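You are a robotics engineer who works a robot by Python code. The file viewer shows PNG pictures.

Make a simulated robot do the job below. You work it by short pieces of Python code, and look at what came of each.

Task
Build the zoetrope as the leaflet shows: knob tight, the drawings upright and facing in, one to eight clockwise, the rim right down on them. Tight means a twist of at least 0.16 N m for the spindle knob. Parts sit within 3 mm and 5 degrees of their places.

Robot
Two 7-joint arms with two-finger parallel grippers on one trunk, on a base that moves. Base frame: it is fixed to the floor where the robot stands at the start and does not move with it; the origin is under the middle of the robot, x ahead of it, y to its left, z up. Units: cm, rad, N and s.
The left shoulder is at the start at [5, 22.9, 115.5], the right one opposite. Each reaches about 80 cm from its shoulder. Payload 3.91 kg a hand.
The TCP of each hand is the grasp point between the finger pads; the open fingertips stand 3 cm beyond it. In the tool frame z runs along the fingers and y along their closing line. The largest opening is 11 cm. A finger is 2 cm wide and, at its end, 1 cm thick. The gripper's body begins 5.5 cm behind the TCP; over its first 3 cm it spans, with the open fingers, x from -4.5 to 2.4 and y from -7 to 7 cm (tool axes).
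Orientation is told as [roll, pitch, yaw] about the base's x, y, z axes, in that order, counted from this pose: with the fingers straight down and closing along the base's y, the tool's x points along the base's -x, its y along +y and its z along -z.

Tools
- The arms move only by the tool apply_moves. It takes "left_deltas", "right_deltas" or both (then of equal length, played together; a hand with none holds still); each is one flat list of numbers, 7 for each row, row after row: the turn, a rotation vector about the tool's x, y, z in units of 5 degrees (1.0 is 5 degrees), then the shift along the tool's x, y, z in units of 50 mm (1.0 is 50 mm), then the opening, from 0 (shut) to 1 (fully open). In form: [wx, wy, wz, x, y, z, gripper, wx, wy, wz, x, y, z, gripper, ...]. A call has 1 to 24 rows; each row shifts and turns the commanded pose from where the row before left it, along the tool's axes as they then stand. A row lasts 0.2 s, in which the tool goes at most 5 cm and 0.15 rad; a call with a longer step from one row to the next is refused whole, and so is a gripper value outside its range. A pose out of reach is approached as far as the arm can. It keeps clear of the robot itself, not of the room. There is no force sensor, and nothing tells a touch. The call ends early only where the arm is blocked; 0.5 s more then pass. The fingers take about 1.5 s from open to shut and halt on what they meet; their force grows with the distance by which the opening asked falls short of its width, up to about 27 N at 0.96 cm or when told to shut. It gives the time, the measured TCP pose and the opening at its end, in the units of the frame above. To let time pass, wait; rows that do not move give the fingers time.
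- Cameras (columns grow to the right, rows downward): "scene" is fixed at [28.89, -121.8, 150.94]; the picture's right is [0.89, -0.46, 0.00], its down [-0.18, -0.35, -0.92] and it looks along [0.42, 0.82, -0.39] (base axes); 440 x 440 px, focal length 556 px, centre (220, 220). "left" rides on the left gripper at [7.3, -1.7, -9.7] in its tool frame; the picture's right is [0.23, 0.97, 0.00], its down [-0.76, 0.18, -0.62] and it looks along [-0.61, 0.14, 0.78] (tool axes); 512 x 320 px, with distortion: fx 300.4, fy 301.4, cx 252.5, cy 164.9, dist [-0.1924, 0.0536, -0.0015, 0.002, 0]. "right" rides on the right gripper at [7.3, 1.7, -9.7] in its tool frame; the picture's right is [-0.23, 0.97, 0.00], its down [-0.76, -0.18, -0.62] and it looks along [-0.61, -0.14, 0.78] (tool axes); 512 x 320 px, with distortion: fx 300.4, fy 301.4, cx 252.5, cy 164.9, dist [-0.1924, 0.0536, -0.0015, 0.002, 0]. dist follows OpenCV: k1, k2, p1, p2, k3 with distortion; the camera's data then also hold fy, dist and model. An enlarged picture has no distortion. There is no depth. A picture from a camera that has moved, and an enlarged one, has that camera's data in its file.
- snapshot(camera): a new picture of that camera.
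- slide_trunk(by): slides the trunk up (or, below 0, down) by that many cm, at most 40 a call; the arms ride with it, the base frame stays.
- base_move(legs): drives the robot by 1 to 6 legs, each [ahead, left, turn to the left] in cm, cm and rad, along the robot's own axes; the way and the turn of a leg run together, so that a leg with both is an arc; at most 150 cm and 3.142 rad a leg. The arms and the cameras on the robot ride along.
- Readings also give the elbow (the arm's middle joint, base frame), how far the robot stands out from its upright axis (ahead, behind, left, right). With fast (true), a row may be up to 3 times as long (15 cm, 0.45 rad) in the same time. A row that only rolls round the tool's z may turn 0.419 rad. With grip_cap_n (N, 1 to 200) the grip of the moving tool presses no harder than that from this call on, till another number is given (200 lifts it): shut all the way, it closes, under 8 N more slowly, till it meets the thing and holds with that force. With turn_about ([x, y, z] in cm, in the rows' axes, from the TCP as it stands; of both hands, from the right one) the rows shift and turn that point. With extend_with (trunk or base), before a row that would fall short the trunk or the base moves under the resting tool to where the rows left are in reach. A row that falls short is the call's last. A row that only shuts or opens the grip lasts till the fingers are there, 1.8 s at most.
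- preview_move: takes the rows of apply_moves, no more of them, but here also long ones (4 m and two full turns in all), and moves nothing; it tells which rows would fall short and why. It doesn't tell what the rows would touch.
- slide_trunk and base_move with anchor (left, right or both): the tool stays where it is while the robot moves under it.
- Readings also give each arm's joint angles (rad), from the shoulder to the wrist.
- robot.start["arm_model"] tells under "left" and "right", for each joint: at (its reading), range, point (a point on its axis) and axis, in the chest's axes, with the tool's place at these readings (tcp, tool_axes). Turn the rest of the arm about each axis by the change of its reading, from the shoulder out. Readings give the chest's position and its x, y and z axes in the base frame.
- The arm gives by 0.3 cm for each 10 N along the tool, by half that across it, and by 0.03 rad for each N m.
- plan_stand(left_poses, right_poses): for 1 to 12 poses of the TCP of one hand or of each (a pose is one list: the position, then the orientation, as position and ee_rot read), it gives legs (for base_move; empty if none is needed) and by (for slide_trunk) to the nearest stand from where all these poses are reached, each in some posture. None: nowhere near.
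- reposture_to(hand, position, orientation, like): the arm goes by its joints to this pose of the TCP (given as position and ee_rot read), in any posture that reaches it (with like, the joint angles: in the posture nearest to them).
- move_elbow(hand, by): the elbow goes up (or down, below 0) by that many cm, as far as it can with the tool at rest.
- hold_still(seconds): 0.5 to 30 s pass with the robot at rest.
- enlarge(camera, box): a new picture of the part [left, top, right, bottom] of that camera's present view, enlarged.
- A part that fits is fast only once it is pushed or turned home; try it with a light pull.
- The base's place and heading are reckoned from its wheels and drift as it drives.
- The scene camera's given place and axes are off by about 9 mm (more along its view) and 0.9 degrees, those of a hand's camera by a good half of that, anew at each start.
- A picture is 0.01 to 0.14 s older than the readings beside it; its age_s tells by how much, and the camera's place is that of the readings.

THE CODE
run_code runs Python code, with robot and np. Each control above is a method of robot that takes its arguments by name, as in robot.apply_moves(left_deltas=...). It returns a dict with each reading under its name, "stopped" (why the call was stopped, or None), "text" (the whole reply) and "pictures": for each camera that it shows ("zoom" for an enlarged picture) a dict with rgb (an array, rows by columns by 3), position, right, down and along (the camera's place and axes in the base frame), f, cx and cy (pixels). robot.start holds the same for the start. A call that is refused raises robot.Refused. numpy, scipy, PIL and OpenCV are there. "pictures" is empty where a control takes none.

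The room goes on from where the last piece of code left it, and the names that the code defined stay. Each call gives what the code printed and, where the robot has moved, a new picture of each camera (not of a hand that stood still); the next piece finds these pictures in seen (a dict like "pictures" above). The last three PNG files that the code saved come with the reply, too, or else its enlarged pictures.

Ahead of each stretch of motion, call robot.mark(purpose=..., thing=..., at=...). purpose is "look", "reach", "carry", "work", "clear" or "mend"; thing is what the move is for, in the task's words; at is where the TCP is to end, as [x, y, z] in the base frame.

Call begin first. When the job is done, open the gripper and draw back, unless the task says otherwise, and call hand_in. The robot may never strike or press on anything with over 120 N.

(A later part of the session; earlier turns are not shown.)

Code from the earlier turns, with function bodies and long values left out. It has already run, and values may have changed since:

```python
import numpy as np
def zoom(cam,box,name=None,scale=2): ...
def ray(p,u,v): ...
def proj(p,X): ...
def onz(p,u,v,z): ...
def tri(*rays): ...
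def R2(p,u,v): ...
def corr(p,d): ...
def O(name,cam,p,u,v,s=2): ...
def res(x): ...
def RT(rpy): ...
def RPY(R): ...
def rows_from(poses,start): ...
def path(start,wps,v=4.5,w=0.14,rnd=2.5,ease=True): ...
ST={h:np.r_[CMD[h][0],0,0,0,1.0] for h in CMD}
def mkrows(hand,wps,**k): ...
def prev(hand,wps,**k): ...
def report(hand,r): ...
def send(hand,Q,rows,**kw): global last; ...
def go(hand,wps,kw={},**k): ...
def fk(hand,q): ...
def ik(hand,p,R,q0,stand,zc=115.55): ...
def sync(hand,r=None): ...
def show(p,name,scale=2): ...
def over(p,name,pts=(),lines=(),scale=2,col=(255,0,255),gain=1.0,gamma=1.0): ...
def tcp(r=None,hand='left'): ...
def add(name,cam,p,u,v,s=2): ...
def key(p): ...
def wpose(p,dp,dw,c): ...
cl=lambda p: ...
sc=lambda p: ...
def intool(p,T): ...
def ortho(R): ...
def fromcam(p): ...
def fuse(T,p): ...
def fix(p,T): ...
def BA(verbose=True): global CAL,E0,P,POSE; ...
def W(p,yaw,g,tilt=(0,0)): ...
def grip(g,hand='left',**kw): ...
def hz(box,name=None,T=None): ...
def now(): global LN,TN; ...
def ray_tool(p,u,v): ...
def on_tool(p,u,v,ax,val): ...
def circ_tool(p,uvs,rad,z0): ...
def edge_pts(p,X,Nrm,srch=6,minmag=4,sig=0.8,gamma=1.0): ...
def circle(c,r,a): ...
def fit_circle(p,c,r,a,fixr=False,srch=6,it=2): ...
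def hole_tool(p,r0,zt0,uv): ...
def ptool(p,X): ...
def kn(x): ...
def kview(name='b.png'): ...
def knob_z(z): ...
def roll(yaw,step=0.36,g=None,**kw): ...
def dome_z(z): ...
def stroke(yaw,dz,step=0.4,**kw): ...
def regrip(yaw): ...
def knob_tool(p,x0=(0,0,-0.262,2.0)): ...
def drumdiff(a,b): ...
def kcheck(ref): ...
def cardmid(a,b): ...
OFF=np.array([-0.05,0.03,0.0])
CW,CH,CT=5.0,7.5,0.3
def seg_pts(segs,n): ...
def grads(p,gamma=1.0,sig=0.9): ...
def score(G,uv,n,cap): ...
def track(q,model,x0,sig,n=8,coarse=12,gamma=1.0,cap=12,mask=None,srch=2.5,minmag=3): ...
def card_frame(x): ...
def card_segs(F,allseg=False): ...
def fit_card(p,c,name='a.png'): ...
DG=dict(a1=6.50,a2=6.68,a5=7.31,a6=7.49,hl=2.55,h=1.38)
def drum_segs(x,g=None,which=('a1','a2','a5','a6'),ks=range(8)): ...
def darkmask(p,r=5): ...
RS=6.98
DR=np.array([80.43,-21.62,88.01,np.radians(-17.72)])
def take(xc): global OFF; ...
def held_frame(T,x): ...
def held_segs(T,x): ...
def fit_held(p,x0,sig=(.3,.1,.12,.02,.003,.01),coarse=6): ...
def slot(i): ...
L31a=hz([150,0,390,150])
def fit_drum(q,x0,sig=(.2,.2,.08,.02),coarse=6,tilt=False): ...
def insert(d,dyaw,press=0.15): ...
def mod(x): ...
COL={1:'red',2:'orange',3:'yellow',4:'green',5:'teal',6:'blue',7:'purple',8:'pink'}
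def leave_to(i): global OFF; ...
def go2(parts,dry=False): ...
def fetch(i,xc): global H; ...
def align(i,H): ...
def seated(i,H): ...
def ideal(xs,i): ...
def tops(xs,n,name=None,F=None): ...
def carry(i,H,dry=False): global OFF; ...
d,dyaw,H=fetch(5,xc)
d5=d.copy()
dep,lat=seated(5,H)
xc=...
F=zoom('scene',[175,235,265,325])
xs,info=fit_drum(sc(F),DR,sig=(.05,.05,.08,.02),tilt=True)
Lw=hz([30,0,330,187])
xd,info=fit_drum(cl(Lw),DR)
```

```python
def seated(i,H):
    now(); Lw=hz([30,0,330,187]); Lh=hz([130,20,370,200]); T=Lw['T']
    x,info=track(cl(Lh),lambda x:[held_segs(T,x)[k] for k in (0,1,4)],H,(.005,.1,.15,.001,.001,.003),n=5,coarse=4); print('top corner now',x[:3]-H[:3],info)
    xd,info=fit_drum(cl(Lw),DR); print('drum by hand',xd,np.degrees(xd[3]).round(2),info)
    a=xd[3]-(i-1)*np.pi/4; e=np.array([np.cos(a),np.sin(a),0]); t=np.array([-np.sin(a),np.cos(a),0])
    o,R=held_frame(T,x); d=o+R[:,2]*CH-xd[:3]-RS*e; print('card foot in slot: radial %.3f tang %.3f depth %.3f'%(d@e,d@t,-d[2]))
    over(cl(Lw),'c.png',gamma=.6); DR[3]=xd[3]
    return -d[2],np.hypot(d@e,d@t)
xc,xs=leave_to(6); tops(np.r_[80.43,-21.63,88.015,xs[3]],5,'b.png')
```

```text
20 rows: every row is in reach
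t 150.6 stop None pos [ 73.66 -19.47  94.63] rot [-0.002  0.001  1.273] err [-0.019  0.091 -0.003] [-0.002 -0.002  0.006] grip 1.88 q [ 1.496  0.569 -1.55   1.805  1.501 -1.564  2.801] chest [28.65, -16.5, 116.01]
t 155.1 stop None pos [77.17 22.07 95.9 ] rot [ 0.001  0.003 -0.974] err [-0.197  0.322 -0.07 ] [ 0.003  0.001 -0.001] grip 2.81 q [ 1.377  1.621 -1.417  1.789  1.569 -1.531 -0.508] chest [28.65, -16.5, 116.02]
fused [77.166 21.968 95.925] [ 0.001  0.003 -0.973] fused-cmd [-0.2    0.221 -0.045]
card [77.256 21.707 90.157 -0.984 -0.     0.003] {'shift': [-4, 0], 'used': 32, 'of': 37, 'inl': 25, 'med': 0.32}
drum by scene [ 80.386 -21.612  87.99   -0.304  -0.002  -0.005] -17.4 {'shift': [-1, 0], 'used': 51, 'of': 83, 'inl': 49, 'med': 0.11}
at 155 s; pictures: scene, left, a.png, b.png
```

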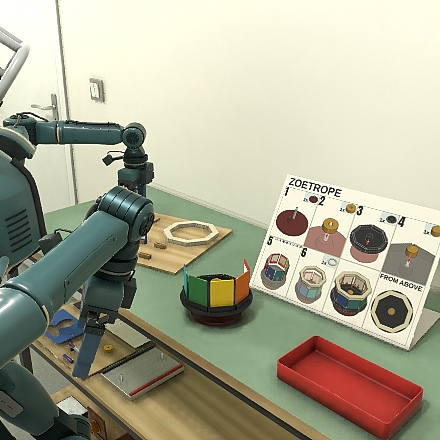

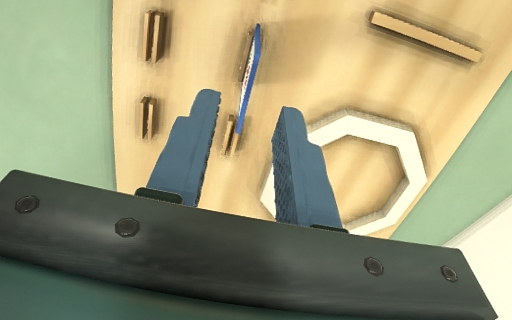

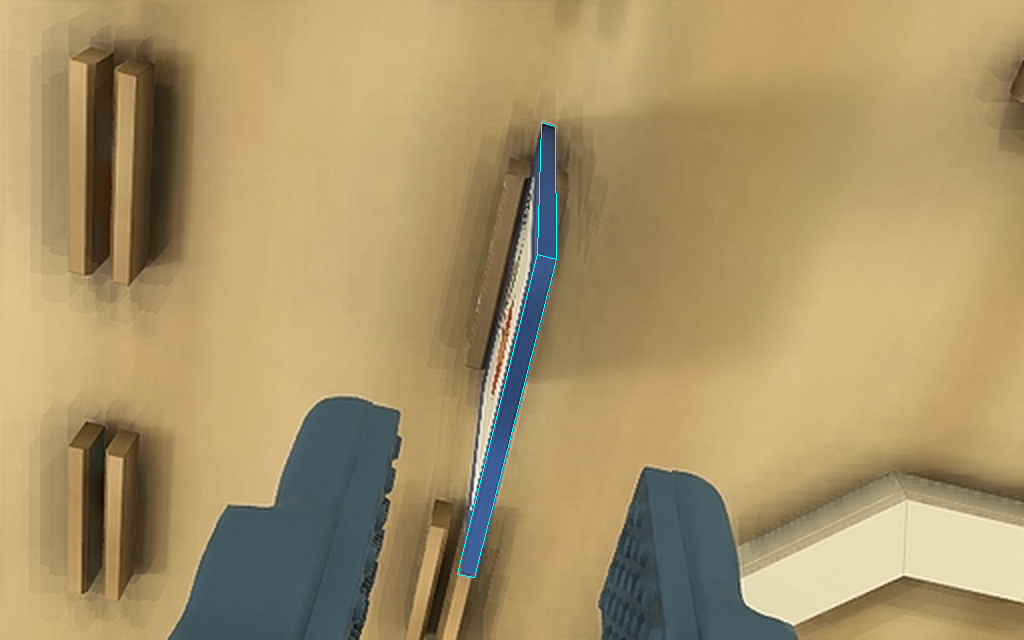

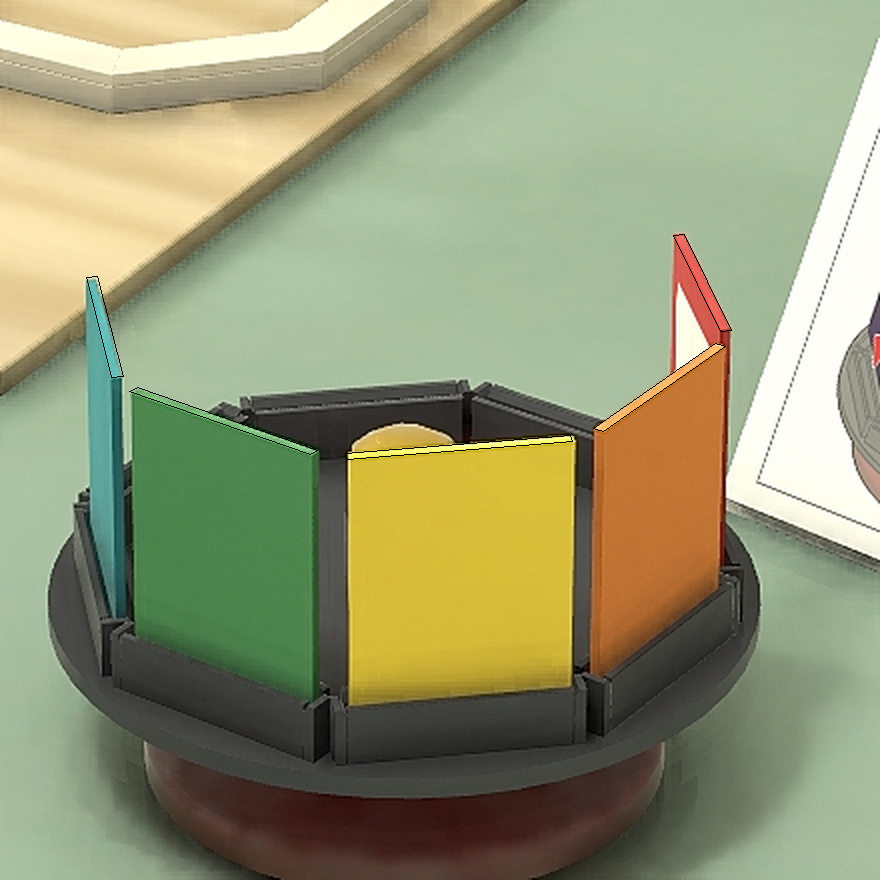

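```python
def carry(i,H,dry=False):
    global OFF
    c=ST['left'].copy(); sp,yw,a=slot(i); OFF=np.array([-0.04,0.1,0.08])
    t=sp-(RT([0,0,yw])@[H[0],-0.07,0])[:2]; zh=DR[2]+1.1+CH+H[2]
    m=c[:2]+(t-c[:2])*0.5
    p1=[(np.r_[c[:2],101.3],[0,0,c[5]],0),W([*m,104.5],c[5]+(yw-c[5])*0.5,0),W([*t,103.6],yw,0)]
    robot.mark(purpose='carry',thing='card %d (%s)'%(i,COL[i]),at=[float(t[0]),float(t[1]),float(zh-2.5)])
    return go2([(p1,dict(rnd=2.0,w=0.147)),([W([*t,zh],yw,0)],dict(v=2.8))],dry)
DR[3]=np.radians(-17.35)
d,dyaw,H=fetch(6,xc)
```

```text
t 156.4 stop None pos [77.51 21.59 90.86] rot [ 0.002  0.001 -0.981] err [0.053 0.103 0.015] [ 0.002 -0.001  0.003] grip 1.79 q [ 1.286  1.593 -1.485  1.77   1.534 -1.377 -0.504] chest [28.65, -16.51, 116.02]
t 157.1 stop None pos [77.5  21.59 90.84] rot [ 0.002  0.001 -0.981] err [ 0.043  0.103 -0.005] [ 0.002 -0.001  0.003] grip 0.22 q [ 1.286  1.593 -1.485  1.772  1.534 -1.375 -0.504] chest [28.65, -16.51, 116.02]
fused [77.434 21.517 90.793] [ 0.001  0.003 -0.981] fused-cmd [-0.023  0.03  -0.052]
held [ 0.16  -0.046  0.621 -0.003 -0.003  0.011] {'shift': [1, -6], 'used': 24, 'of': 34, 'inl': 23, 'med': 0.14} bottom centre in tool [ 0.134 -0.021  8.121]
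18 rows: every row is in reach
t 161.1 stop None pos [ 77.26 -15.32  97.11] rot [ 0.001 -0.001  0.485] err [-0.08   0.081 -0.041] [ 0.001 -0.     0.002] grip 0.22 q [ 1.435  0.67  -1.388  1.765  1.484 -1.688  1.859] chest [28.65, -16.51, 115.99]
fused [ 77.223 -15.363  97.107] [-0.    -0.001  0.485] fused-cmd [-0.118  0.038 -0.044]
top corner now [-0.023 -0.008 -0.   ] {'shift': [-1, 1], 'used': 12, 'of': 15, 'inl': 10, 'med': 0.15}
drum by hand [ 80.295 -21.472  87.973  -0.303] -17.36 {'shift': [5, 0], 'used': 74, 'of': 130, 'inl': 66, 'med': 0.19}
to slot: radial 0.141 tang -0.015 dz -1.013 dyaw -0.0026 card axis [ 0.003  0.003 -1.   ]
drum by scene [ 80.352 -21.677  88.044  -0.303] -17.38 {'shift': [0, 0], 'used': 65, 'of': 75, 'inl': 61, 'med': 0.22}
at 161 s; pictures: scene, left, c.png, a.png, b.png
```

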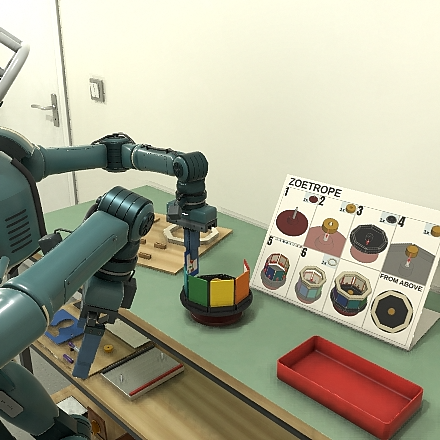

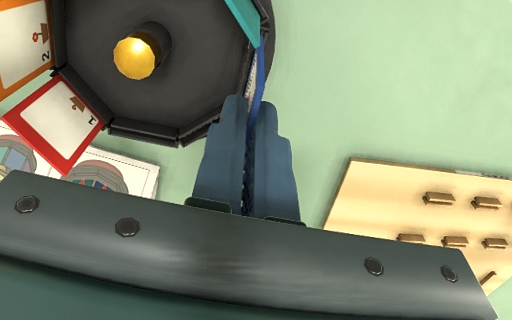

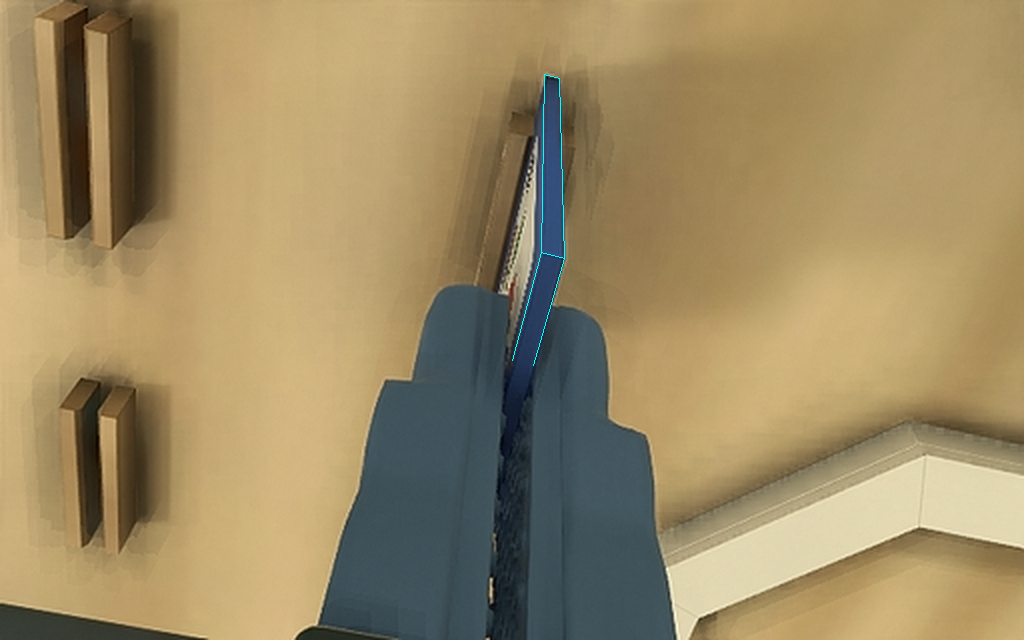

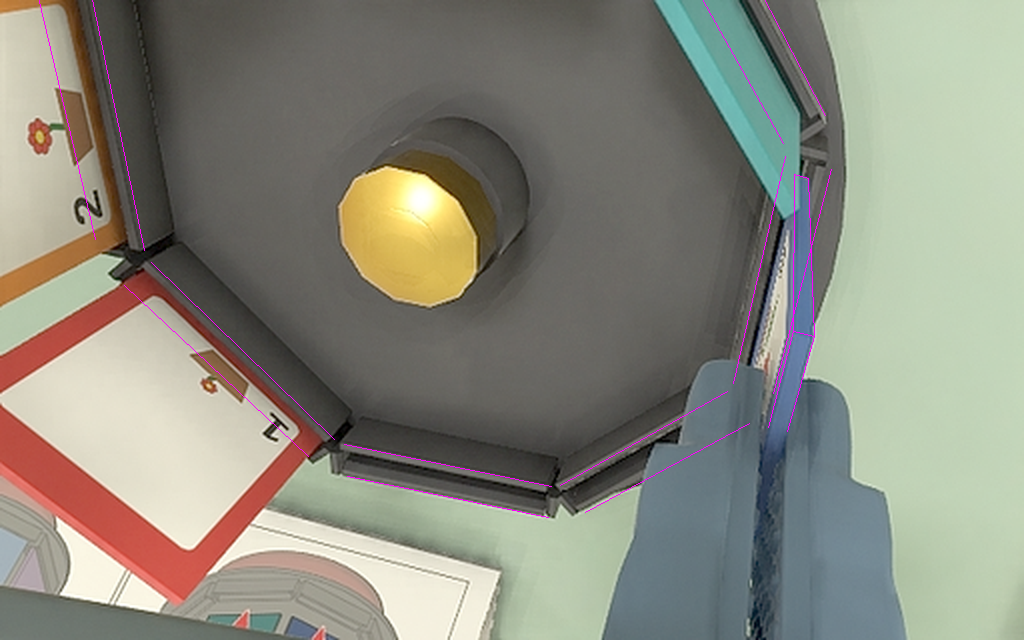

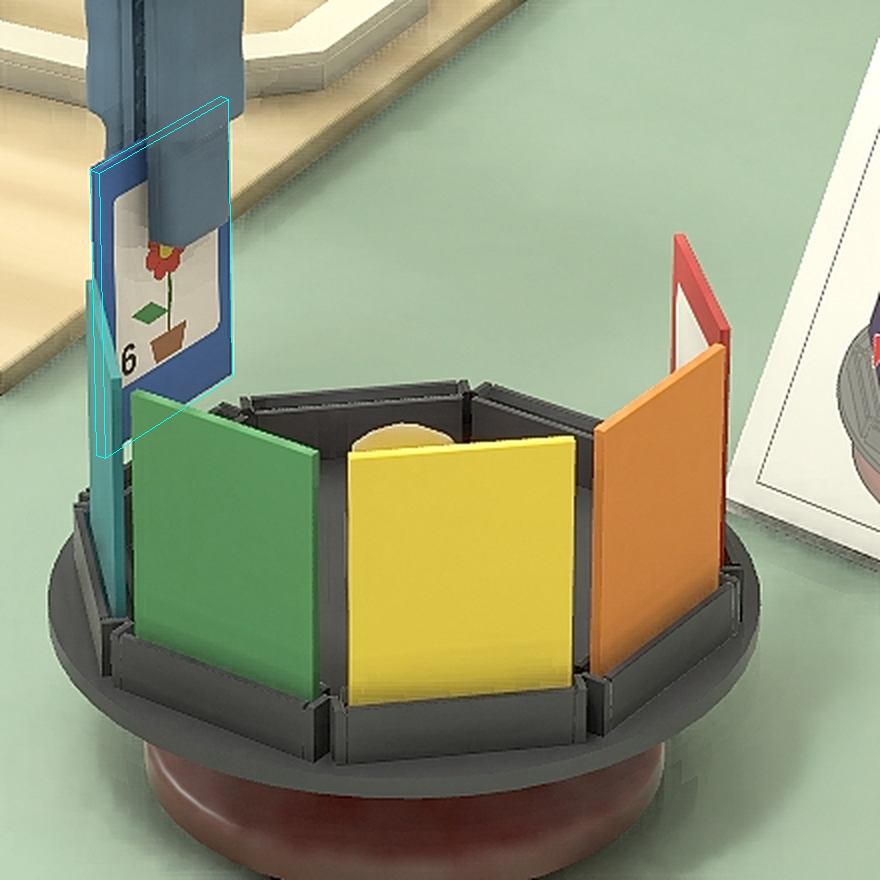

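```python
def drum_segs2(x):
    s=drum_segs(x)+drum_segs([x[0],x[1],x[2]-DG['h'],x[3]],which=('a1',))
    return s
def fit_drum_h(q,x0):
    best=None; mk=darkmask(q)
    for dx in (-.14,0,.14):
        for dy in (-.14,0,.14):
            x,info=track(q,drum_segs2,np.array(x0)+[dx,dy,0,0],(.3,.3,.08,.02),gamma=.6,mask=mk,coarse=0,srch=2,n=8,minmag=2.5)
            if best is None or info['inl']>best[1]['inl']: best=(x,info)
    x,info=track(q,drum_segs2,np.r_[best[0][:2],x0[2],best[0][3]],(.3,.3,.08,.02),gamma=.6,mask=mk,coarse=0,srch=2,n=10,minmag=2.5)
    return x,info
def align(i,H):
    Lw=hz([30,0,330,187]); Lh=hz([130,20,370,200]); T=Lw['T']
    x,info=track(cl(Lh),lambda x:[held_segs(T,x)[k] for k in (0,1,4)],H,(.1,.1,.005,.001,.001,.003),n=5,coarse=3); print('top corner now',x[:3]-H[:3],info)
    xd,info=fit_drum_h(cl(Lw),DR); print('drum by hand',xd,np.degrees(xd[3]).round(2),info)
    a=xd[3]-(i-1)*np.pi/4; e=np.array([np.cos(a),np.sin(a),0]); t=np.array([-np.sin(a),np.cos(a),0])
    o,R=held_frame(T,H); b=o+R[:,2]*CH; d=xd[:3]+RS*e-b; dyaw=np.arctan2(np.cross(R[:,1],e)[2],R[:,1]@e)
    print('to slot: radial %.3f tang %.3f dz %.3f dyaw %.4f'%(d@e,d@t,d[2],dyaw),'card axis',R[:,2])
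    over(cl(Lw),'a.png',lines=[np.array(s) for s in drum_segs(xd,which=('a1','a6'))+held_segs(T,H)],gamma=.6)
    Lz=hz([205,0,315,75]); over(cl(Lz),'b.png',lines=[np.array(s) for s in drum_segs(xd)+held_segs(T,H)],gamma=.6)
    return d,dyaw,H
d,dyaw,H=align(6,H)
```

```text
top corner now [-0.022 -0.008 -0.   ] {'shift': [-1, 1], 'used': 11, 'of': 15, 'inl': 9, 'med': 0.13}
drum by hand [ 80.38  -21.582  87.943  -0.305] -17.46 {'shift': [0.0, 0.0], 'used': 132, 'of': 173, 'inl': 125, 'med': 0.17}
to slot: radial 0.004 tang -0.051 dz -1.043 dyaw -0.0043 card axis [ 0.003  0.003 -1.   ]
at 161 s; pictures: a.png, b.png
```

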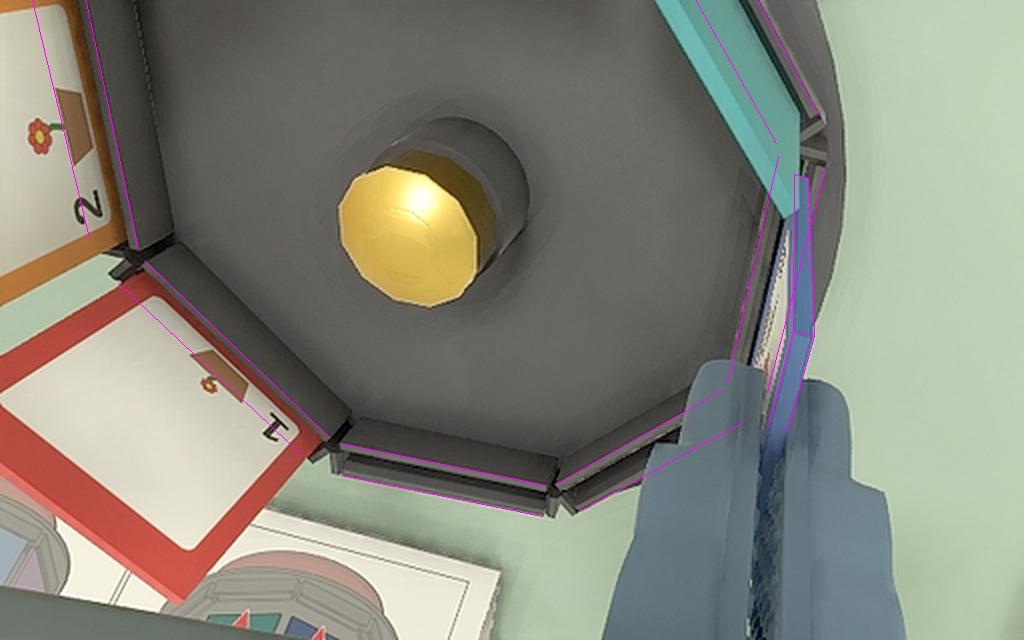

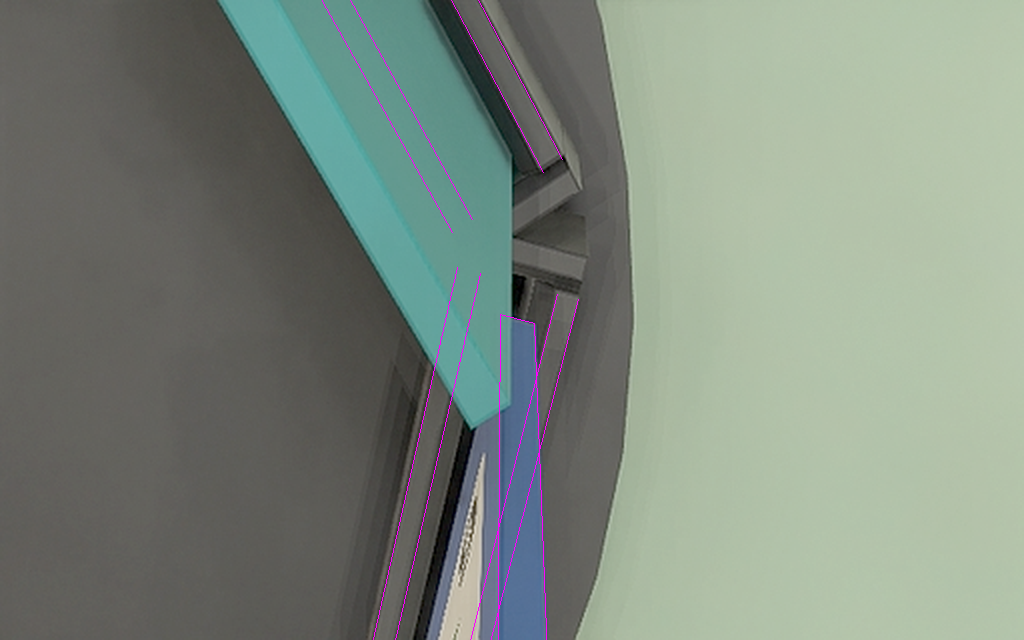

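```python
def seated(i,H):
    now(); Lw=hz([30,0,330,187]); Lh=hz([130,20,370,200]); T=Lw['T']
    x,info=track(cl(Lh),lambda x:[held_segs(T,x)[k] for k in (0,1,4)],H,(.005,.1,.15,.001,.001,.003),n=5,coarse=4); print('top corner now',x[:3]-H[:3],info)
    xd,info=fit_drum_h(cl(Lw),DR); print('drum by hand',xd,np.degrees(xd[3]).round(2),info)
    a=xd[3]-(i-1)*np.pi/4; e=np.array([np.cos(a),np.sin(a),0]); t=np.array([-np.sin(a),np.cos(a),0])
    o,R=held_frame(T,x); d=o+R[:,2]*CH-xd[:3]-RS*e; print('card foot in slot: radial %.3f tang %.3f depth %.3f'%(d@e,d@t,-d[2]))
    over(cl(Lw),'c.png',gamma=.6); DR[3]=xd[3]
    return -d[2],np.hypot(d@e,d@t)
insert(d,dyaw,press=0.1); dep,lat=seated(6,H)
if dep>1.3 and lat<0.2:
    xc,xs=leave_to(7); tops(np.r_[80.43,-21.63,88.015,DR[3]],6,'b.png')
```

```text
t 162.4 stop None pos [ 77.35 -15.25  94.63] rot [ 0.003 -0.002  0.476] err [-0.033  0.123  0.052] [ 0.004 -0.    -0.002] grip 0.22 q [ 1.405  0.672 -1.428  1.759  1.449 -1.635  1.845] chest [28.64, -16.51, 116.01]
fused [ 77.261 -15.283  94.671] [ 0.002 -0.002  0.476] fused-cmd [-0.122  0.091  0.093]
top corner now [ 0.    -0.021 -0.048] {'shift': [-1, 1], 'used': 12, 'of': 15, 'inl': 11, 'med': 0.15}
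drum by hand [ 80.379 -21.485  87.969  -0.303] -17.33 {'shift': [0.0, 0.0], 'used': 118, 'of': 140, 'inl': 113, 'med': 0.19}
card foot in slot: radial -0.045 tang 0.001 depth 1.371
14 rows: every row is in reach
t 163.4 stop None pos [ 77.36 -15.23  94.63] rot [ 0.001 -0.002  0.476] err [-0.023  0.143  0.052] [ 0.002 -0.001 -0.002] grip 1.87 q [ 1.405  0.674 -1.428  1.759  1.449 -1.634  1.845] chest [28.65, -16.5, 116.01]
t 166.8 stop None pos [67.45 23.58 95.93] rot [ 0.    -0.001 -0.971] err [ 0.21  -0.004 -0.04 ] [-0.001 -0.001  0.002] grip 2.78 q [ 1.377  1.948 -1.473  2.105  1.59  -1.461 -0.517] chest [28.6, -16.42, 116.13]
fused [67.406 23.549 95.912] [-0.001 -0.    -0.971] fused-cmd [ 0.167 -0.035 -0.058]
card [67.071 23.41  90.173 -0.972 -0.006  0.   ] {'shift': [-9, 1], 'used': 37, 'of': 37, 'inl': 32, 'med': 0.3}
drum by scene [ 80.391 -21.625  87.946  -0.305   0.005  -0.009] -17.45 {'shift': [0, 0], 'used': 56, 'of': 104, 'inl': 52, 'med': 0.14}
at 167 s; pictures: scene, left, c.png, a.png, b.png
```

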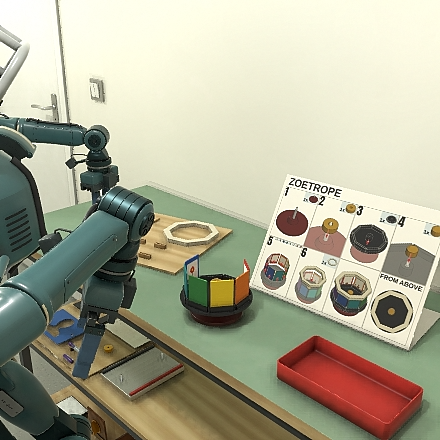

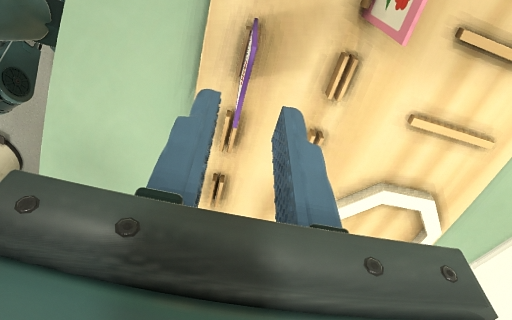

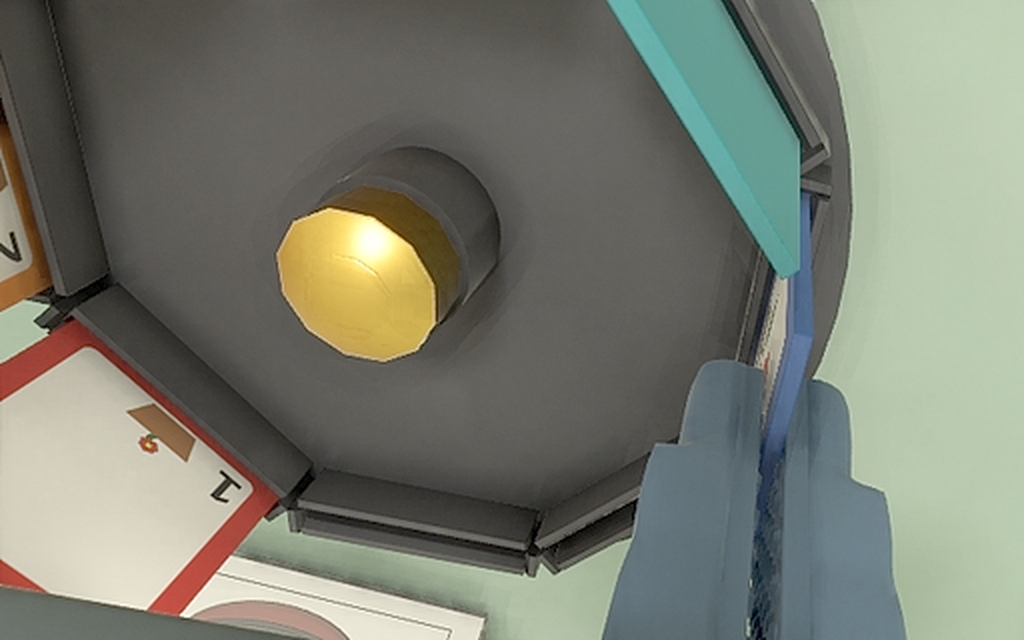

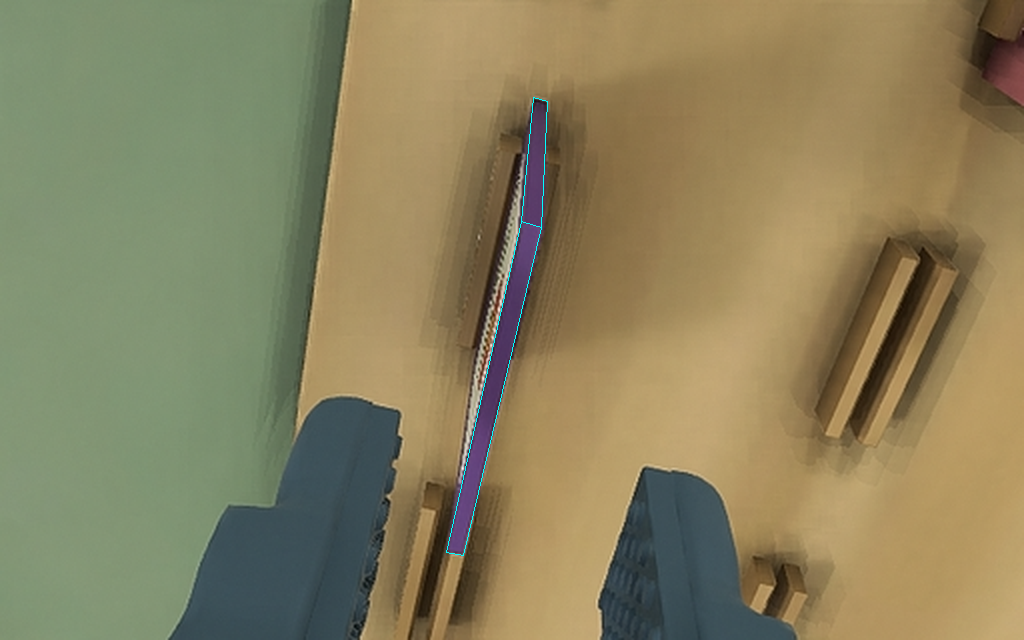

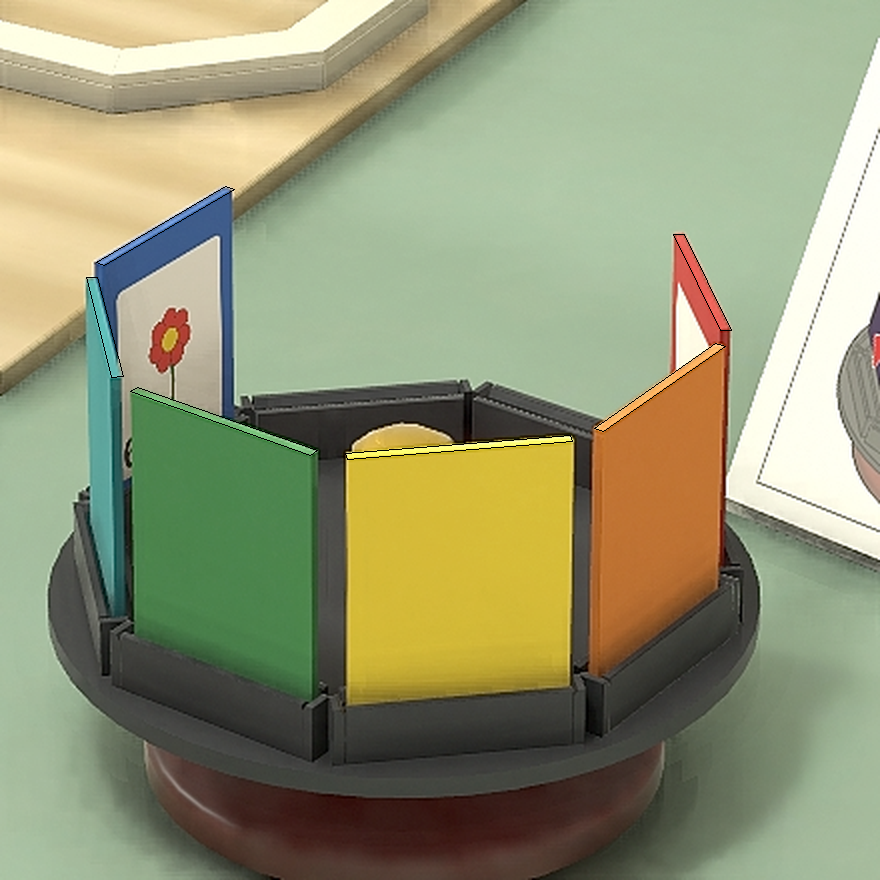

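```python
d,dyaw,H=fetch(7,xc)
```

```text
t 168.2 stop None pos [66.84 23.43 90.91] rot [-0.002 -0.001 -0.971] err [-0.065 -0.015  0.052] [-0.002  0.001  0.001] grip 1.8 q [ 1.311  1.932 -1.583  2.108  1.518 -1.306 -0.492] chest [28.72, -16.53, 115.58]
t 169.6 stop None pos [66.87 23.46 90.94] rot [ 0.011 -0.002 -0.974] err [-0.035  0.015  0.082] [ 0.005 -0.01  -0.001] grip 0.19 q [ 1.311  1.937 -1.583  2.117  1.506 -1.299 -0.489] chest [28.74, -16.52, 115.58]
fused [66.836 23.412 90.878] [ 0.011 -0.001 -0.974] fused-cmd [-0.069 -0.033  0.021]
held [ 0.026 -0.013  0.596 -0.009 -0.002 -0.001] {'shift': [0, -3], 'used': 26, 'of': 34, 'inl': 22, 'med': 0.13} bottom centre in tool [0.007 0.058 8.095]
17 rows: every row is in reach
t 173.5 stop None pos [ 82.44 -14.81  97.21] rot [ 0.001  0.001 -0.302] err [-0.155  0.188  0.084] [0.001 0.001 0.001] grip 0.19 q [ 1.464  0.628 -1.391  1.546  1.484 -1.686  0.899] chest [28.72, -16.59, 115.53]
fused [ 82.495 -14.845  97.212] [-0.001  0.001 -0.301] fused-cmd [-0.1    0.152  0.087]
top corner now [-0.016 -0.017 -0.   ] {'shift': [0, 1], 'used': 12, 'of': 15, 'inl': 11, 'med': 0.22}
drum by hand [ 80.311 -21.396  88.154  -0.317] -18.17 {'shift': [0.0, 0.0], 'used': 98, 'of': 135, 'inl': 81, 'med': 0.56}
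to slot: radial 0.080 tang 0.015 dz -0.963 dyaw -0.0159 card axis [ 0.001 -0.    -1.   ]
at 173 s; pictures: scene, left, c.png, a.png, b.png
```

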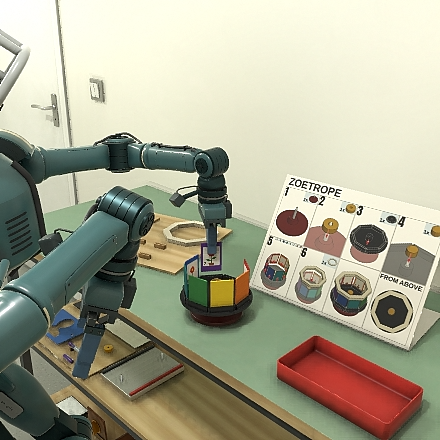

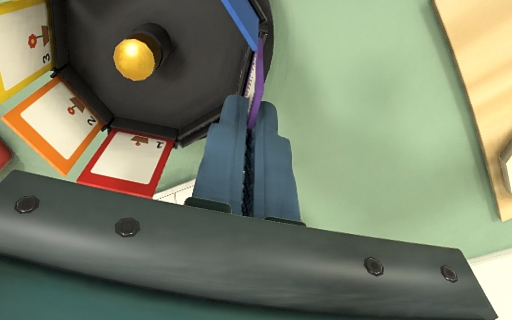

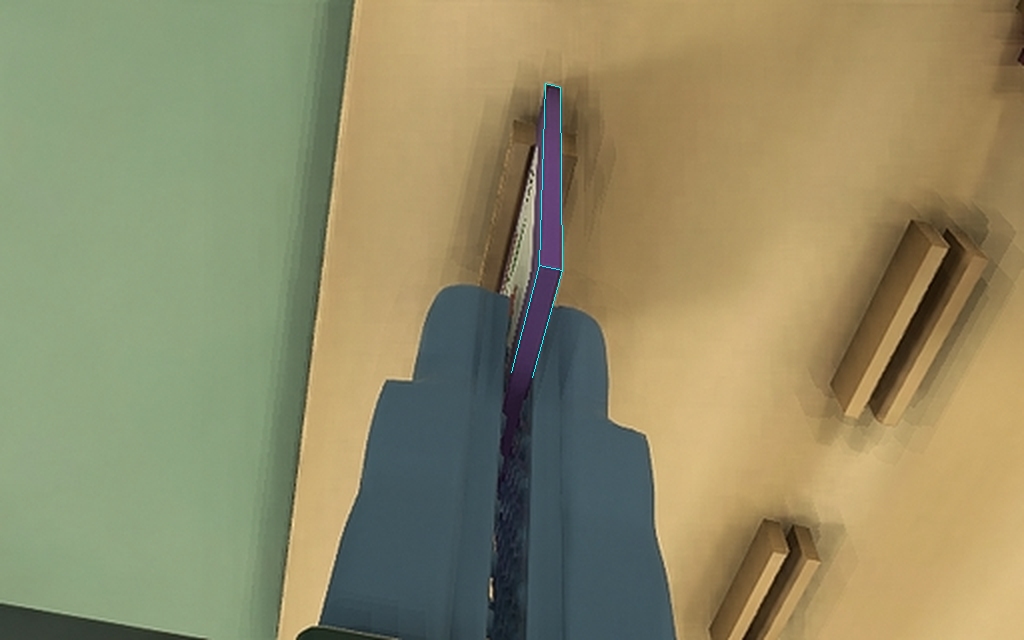

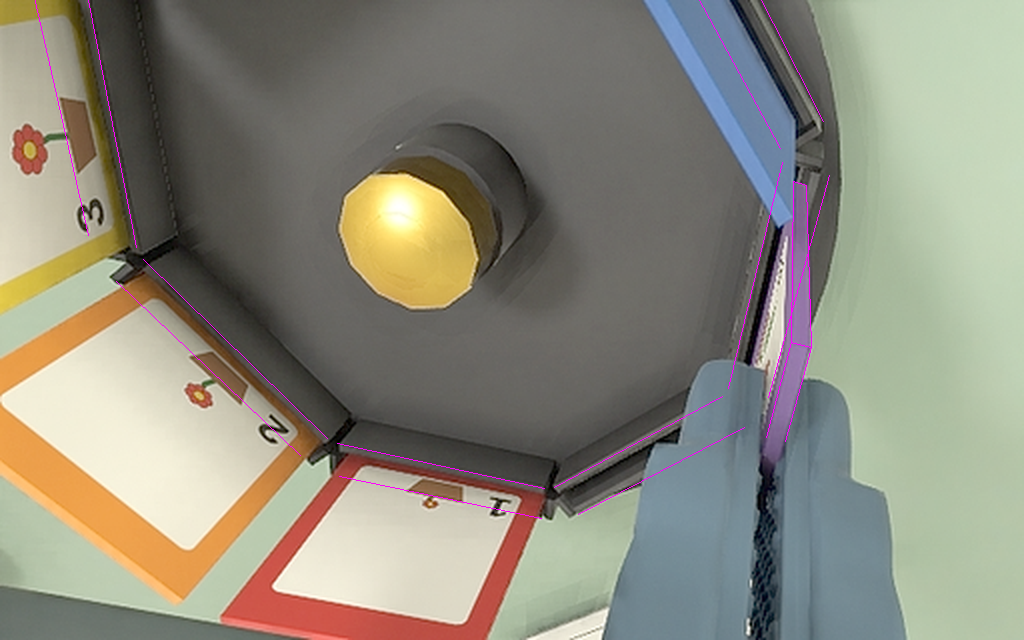

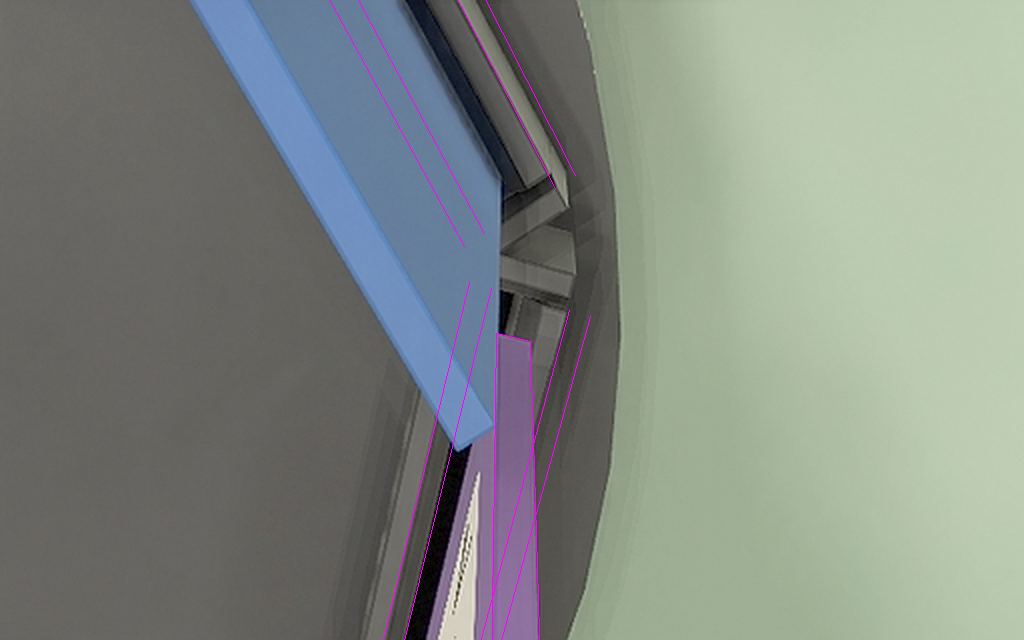

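```python
q=cl(L31a); Lw=hz([30,0,330,187])
c_,RD,n_,e_=fit_circle(q,[80.438,-21.721,88.047-1.43],8.42,np.radians(-17.7)+np.linspace(-.1,.7,30),srch=5,it=1); 
uv,ok,_=edge_pts(q,circle([80.438,-21.721,88.047-1.43],8.42,np.radians(-17.7)+np.linspace(-.05,.7,30)),circle([80.438,-21.721,88.047-1.43],8.42,np.radians(-17.7)+.01+np.linspace(-.05,.7,30)),6)
rr=[np.linalg.norm(onz(q,*m,88.047-1.43)[:2]-[80.438,-21.721]) for m in uv[ok]]; RD=float(np.median(rr)); print(RD,np.std(rr))
def fit_drum_h(q,x0):
    T=q['T']; ey=T[1][:,1]; a0=np.arctan2(ey[1],ey[0]); mk=darkmask(q)
    def anchors(x):
        a=a0+np.linspace(0.0,0.8,7); V=circle([x[0],x[1],x[2]-DG['h']],RD,a)
        return [(V[j],V[j+1]) for j in range(6)]+drum_segs([x[0],x[1],x[2]-DG['h'],x[3]],which=('a1',))
    x1,i1=track(q,anchors,x0,(.3,.3,.04,.004),gamma=.6,coarse=8,srch=2.5,n=[4]*6+[10]*8,minmag=1.5,cap=5,mask=mk)
    x,info=track(q,lambda x:anchors(x)+drum_segs(x),x1,(.05,.05,.05,.005),gamma=.6,mask=mk,coarse=0,srch=1.5,n=[4]*6+[10]*40,minmag=2)
    print('anchors',x1,i1); return x,info
d,dyaw,H=align(7,H)
```

```text
8.359769606292572 0.006389489624175321
top corner now [-0.018 -0.013  0.   ] {'shift': [-2, 1], 'used': 12, 'of': 15, 'inl': 11, 'med': 0.29}
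anchors [ 80.423 -21.573  87.955  -0.304] {'shift': [1, 0], 'used': 61, 'of': 67, 'inl': 55, 'med': 0.14}
drum by hand [ 80.42  -21.577  87.938  -0.308] -17.64 {'shift': [0.0, 0.0], 'used': 113, 'of': 152, 'inl': 113, 'med': 0.24}
to slot: radial -0.058 tang -0.080 dz -1.179 dyaw -0.0067 card axis [ 0.001 -0.    -1.   ]
at 173 s; pictures: a.png, b.png
```

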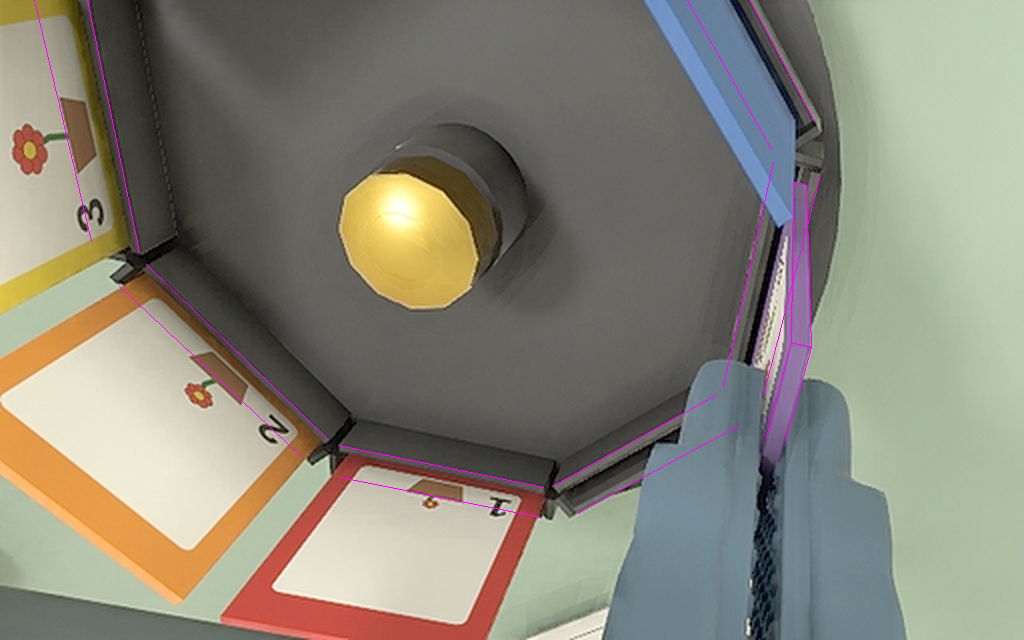

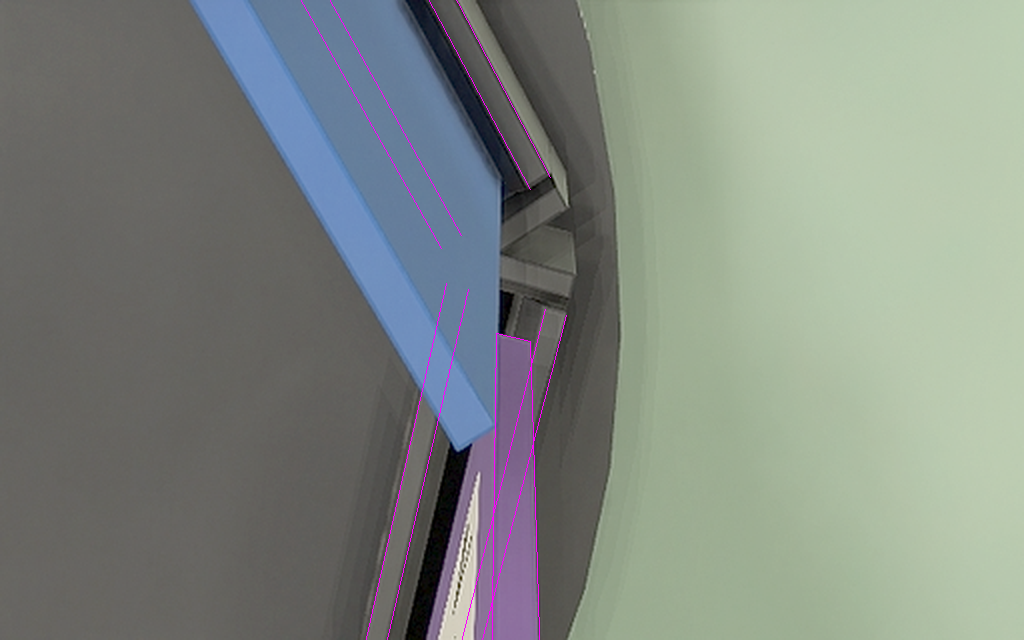

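```python
d7=d.copy(); d7[:2]*=0.8
insert(d7,dyaw*.6,press=0.06); dep,lat=seated(7,H)
if dep>1.3 and lat<0.2:
    xc,xs=leave_to(8); tops(np.r_[80.43,-21.63,88.015,DR[3]],7,'b.png')
```

```text
t 174.9 stop None pos [ 82.72 -14.95  94.49] rot [ 0.001  0.001 -0.302] err [0.078 0.111 0.033] [0.001 0.001 0.005] grip 0.19 q [ 1.431  0.627 -1.429  1.538  1.457 -1.627  0.894] chest [28.68, -16.5, 115.57]
fused [ 82.653 -15.011  94.602] [ 0.001  0.    -0.302] fused-cmd [0.011 0.05  0.145]
top corner now [-0.    -0.015 -0.024] {'shift': [0, 1], 'used': 13, 'of': 15, 'inl': 11, 'med': 0.24}
anchors [ 80.454 -21.646  88.038  -0.301] {'shift': [-1, 1], 'used': 58, 'of': 62, 'inl': 58, 'med': 0.1}
drum by hand [ 80.449 -21.645  88.039  -0.298] -17.09 {'shift': [0.0, 0.0], 'used': 98, 'of': 119, 'inl': 98, 'med': 0.12}
card foot in slot: radial 0.002 tang -0.147 depth 1.509
15 rows: every row is in reach
t 175.7 stop None pos [ 82.72 -14.85  94.49] rot [ 0.001  0.001 -0.302] err [0.078 0.211 0.033] [0.001 0.001 0.005] grip 1.9 q [ 1.429  0.628 -1.429  1.538  1.456 -1.625  0.894] chest [28.7, -16.49, 115.56]
t 179.2 stop None pos [69.32 33.84 95.7 ] rot [-0.001  0.    -0.973] err [-0.059  0.158 -0.27 ] [-0.001  0.001 -0.   ] grip 2.83 q [ 1.393  1.958 -1.485  1.763  1.623 -1.48  -0.871] chest [28.69, -16.5, 115.57]
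fused [69.278 33.867 95.774] [-0.002 -0.    -0.973] fused-cmd [-0.101  0.184 -0.196]
card [69.141 33.573 90.209 -0.979 -0.004 -0.002] {'shift': [-8, -2], 'used': 33, 'of': 37, 'inl': 30, 'med': 0.28}
drum by scene [ 80.691 -21.629  88.023  -0.283  -0.013   0.016] -16.19 {'shift': [6, 2], 'used': 22, 'of': 44, 'inl': 21, 'med': 0.16}
at 179 s; pictures: scene, left, c.png, a.png, b.png
```

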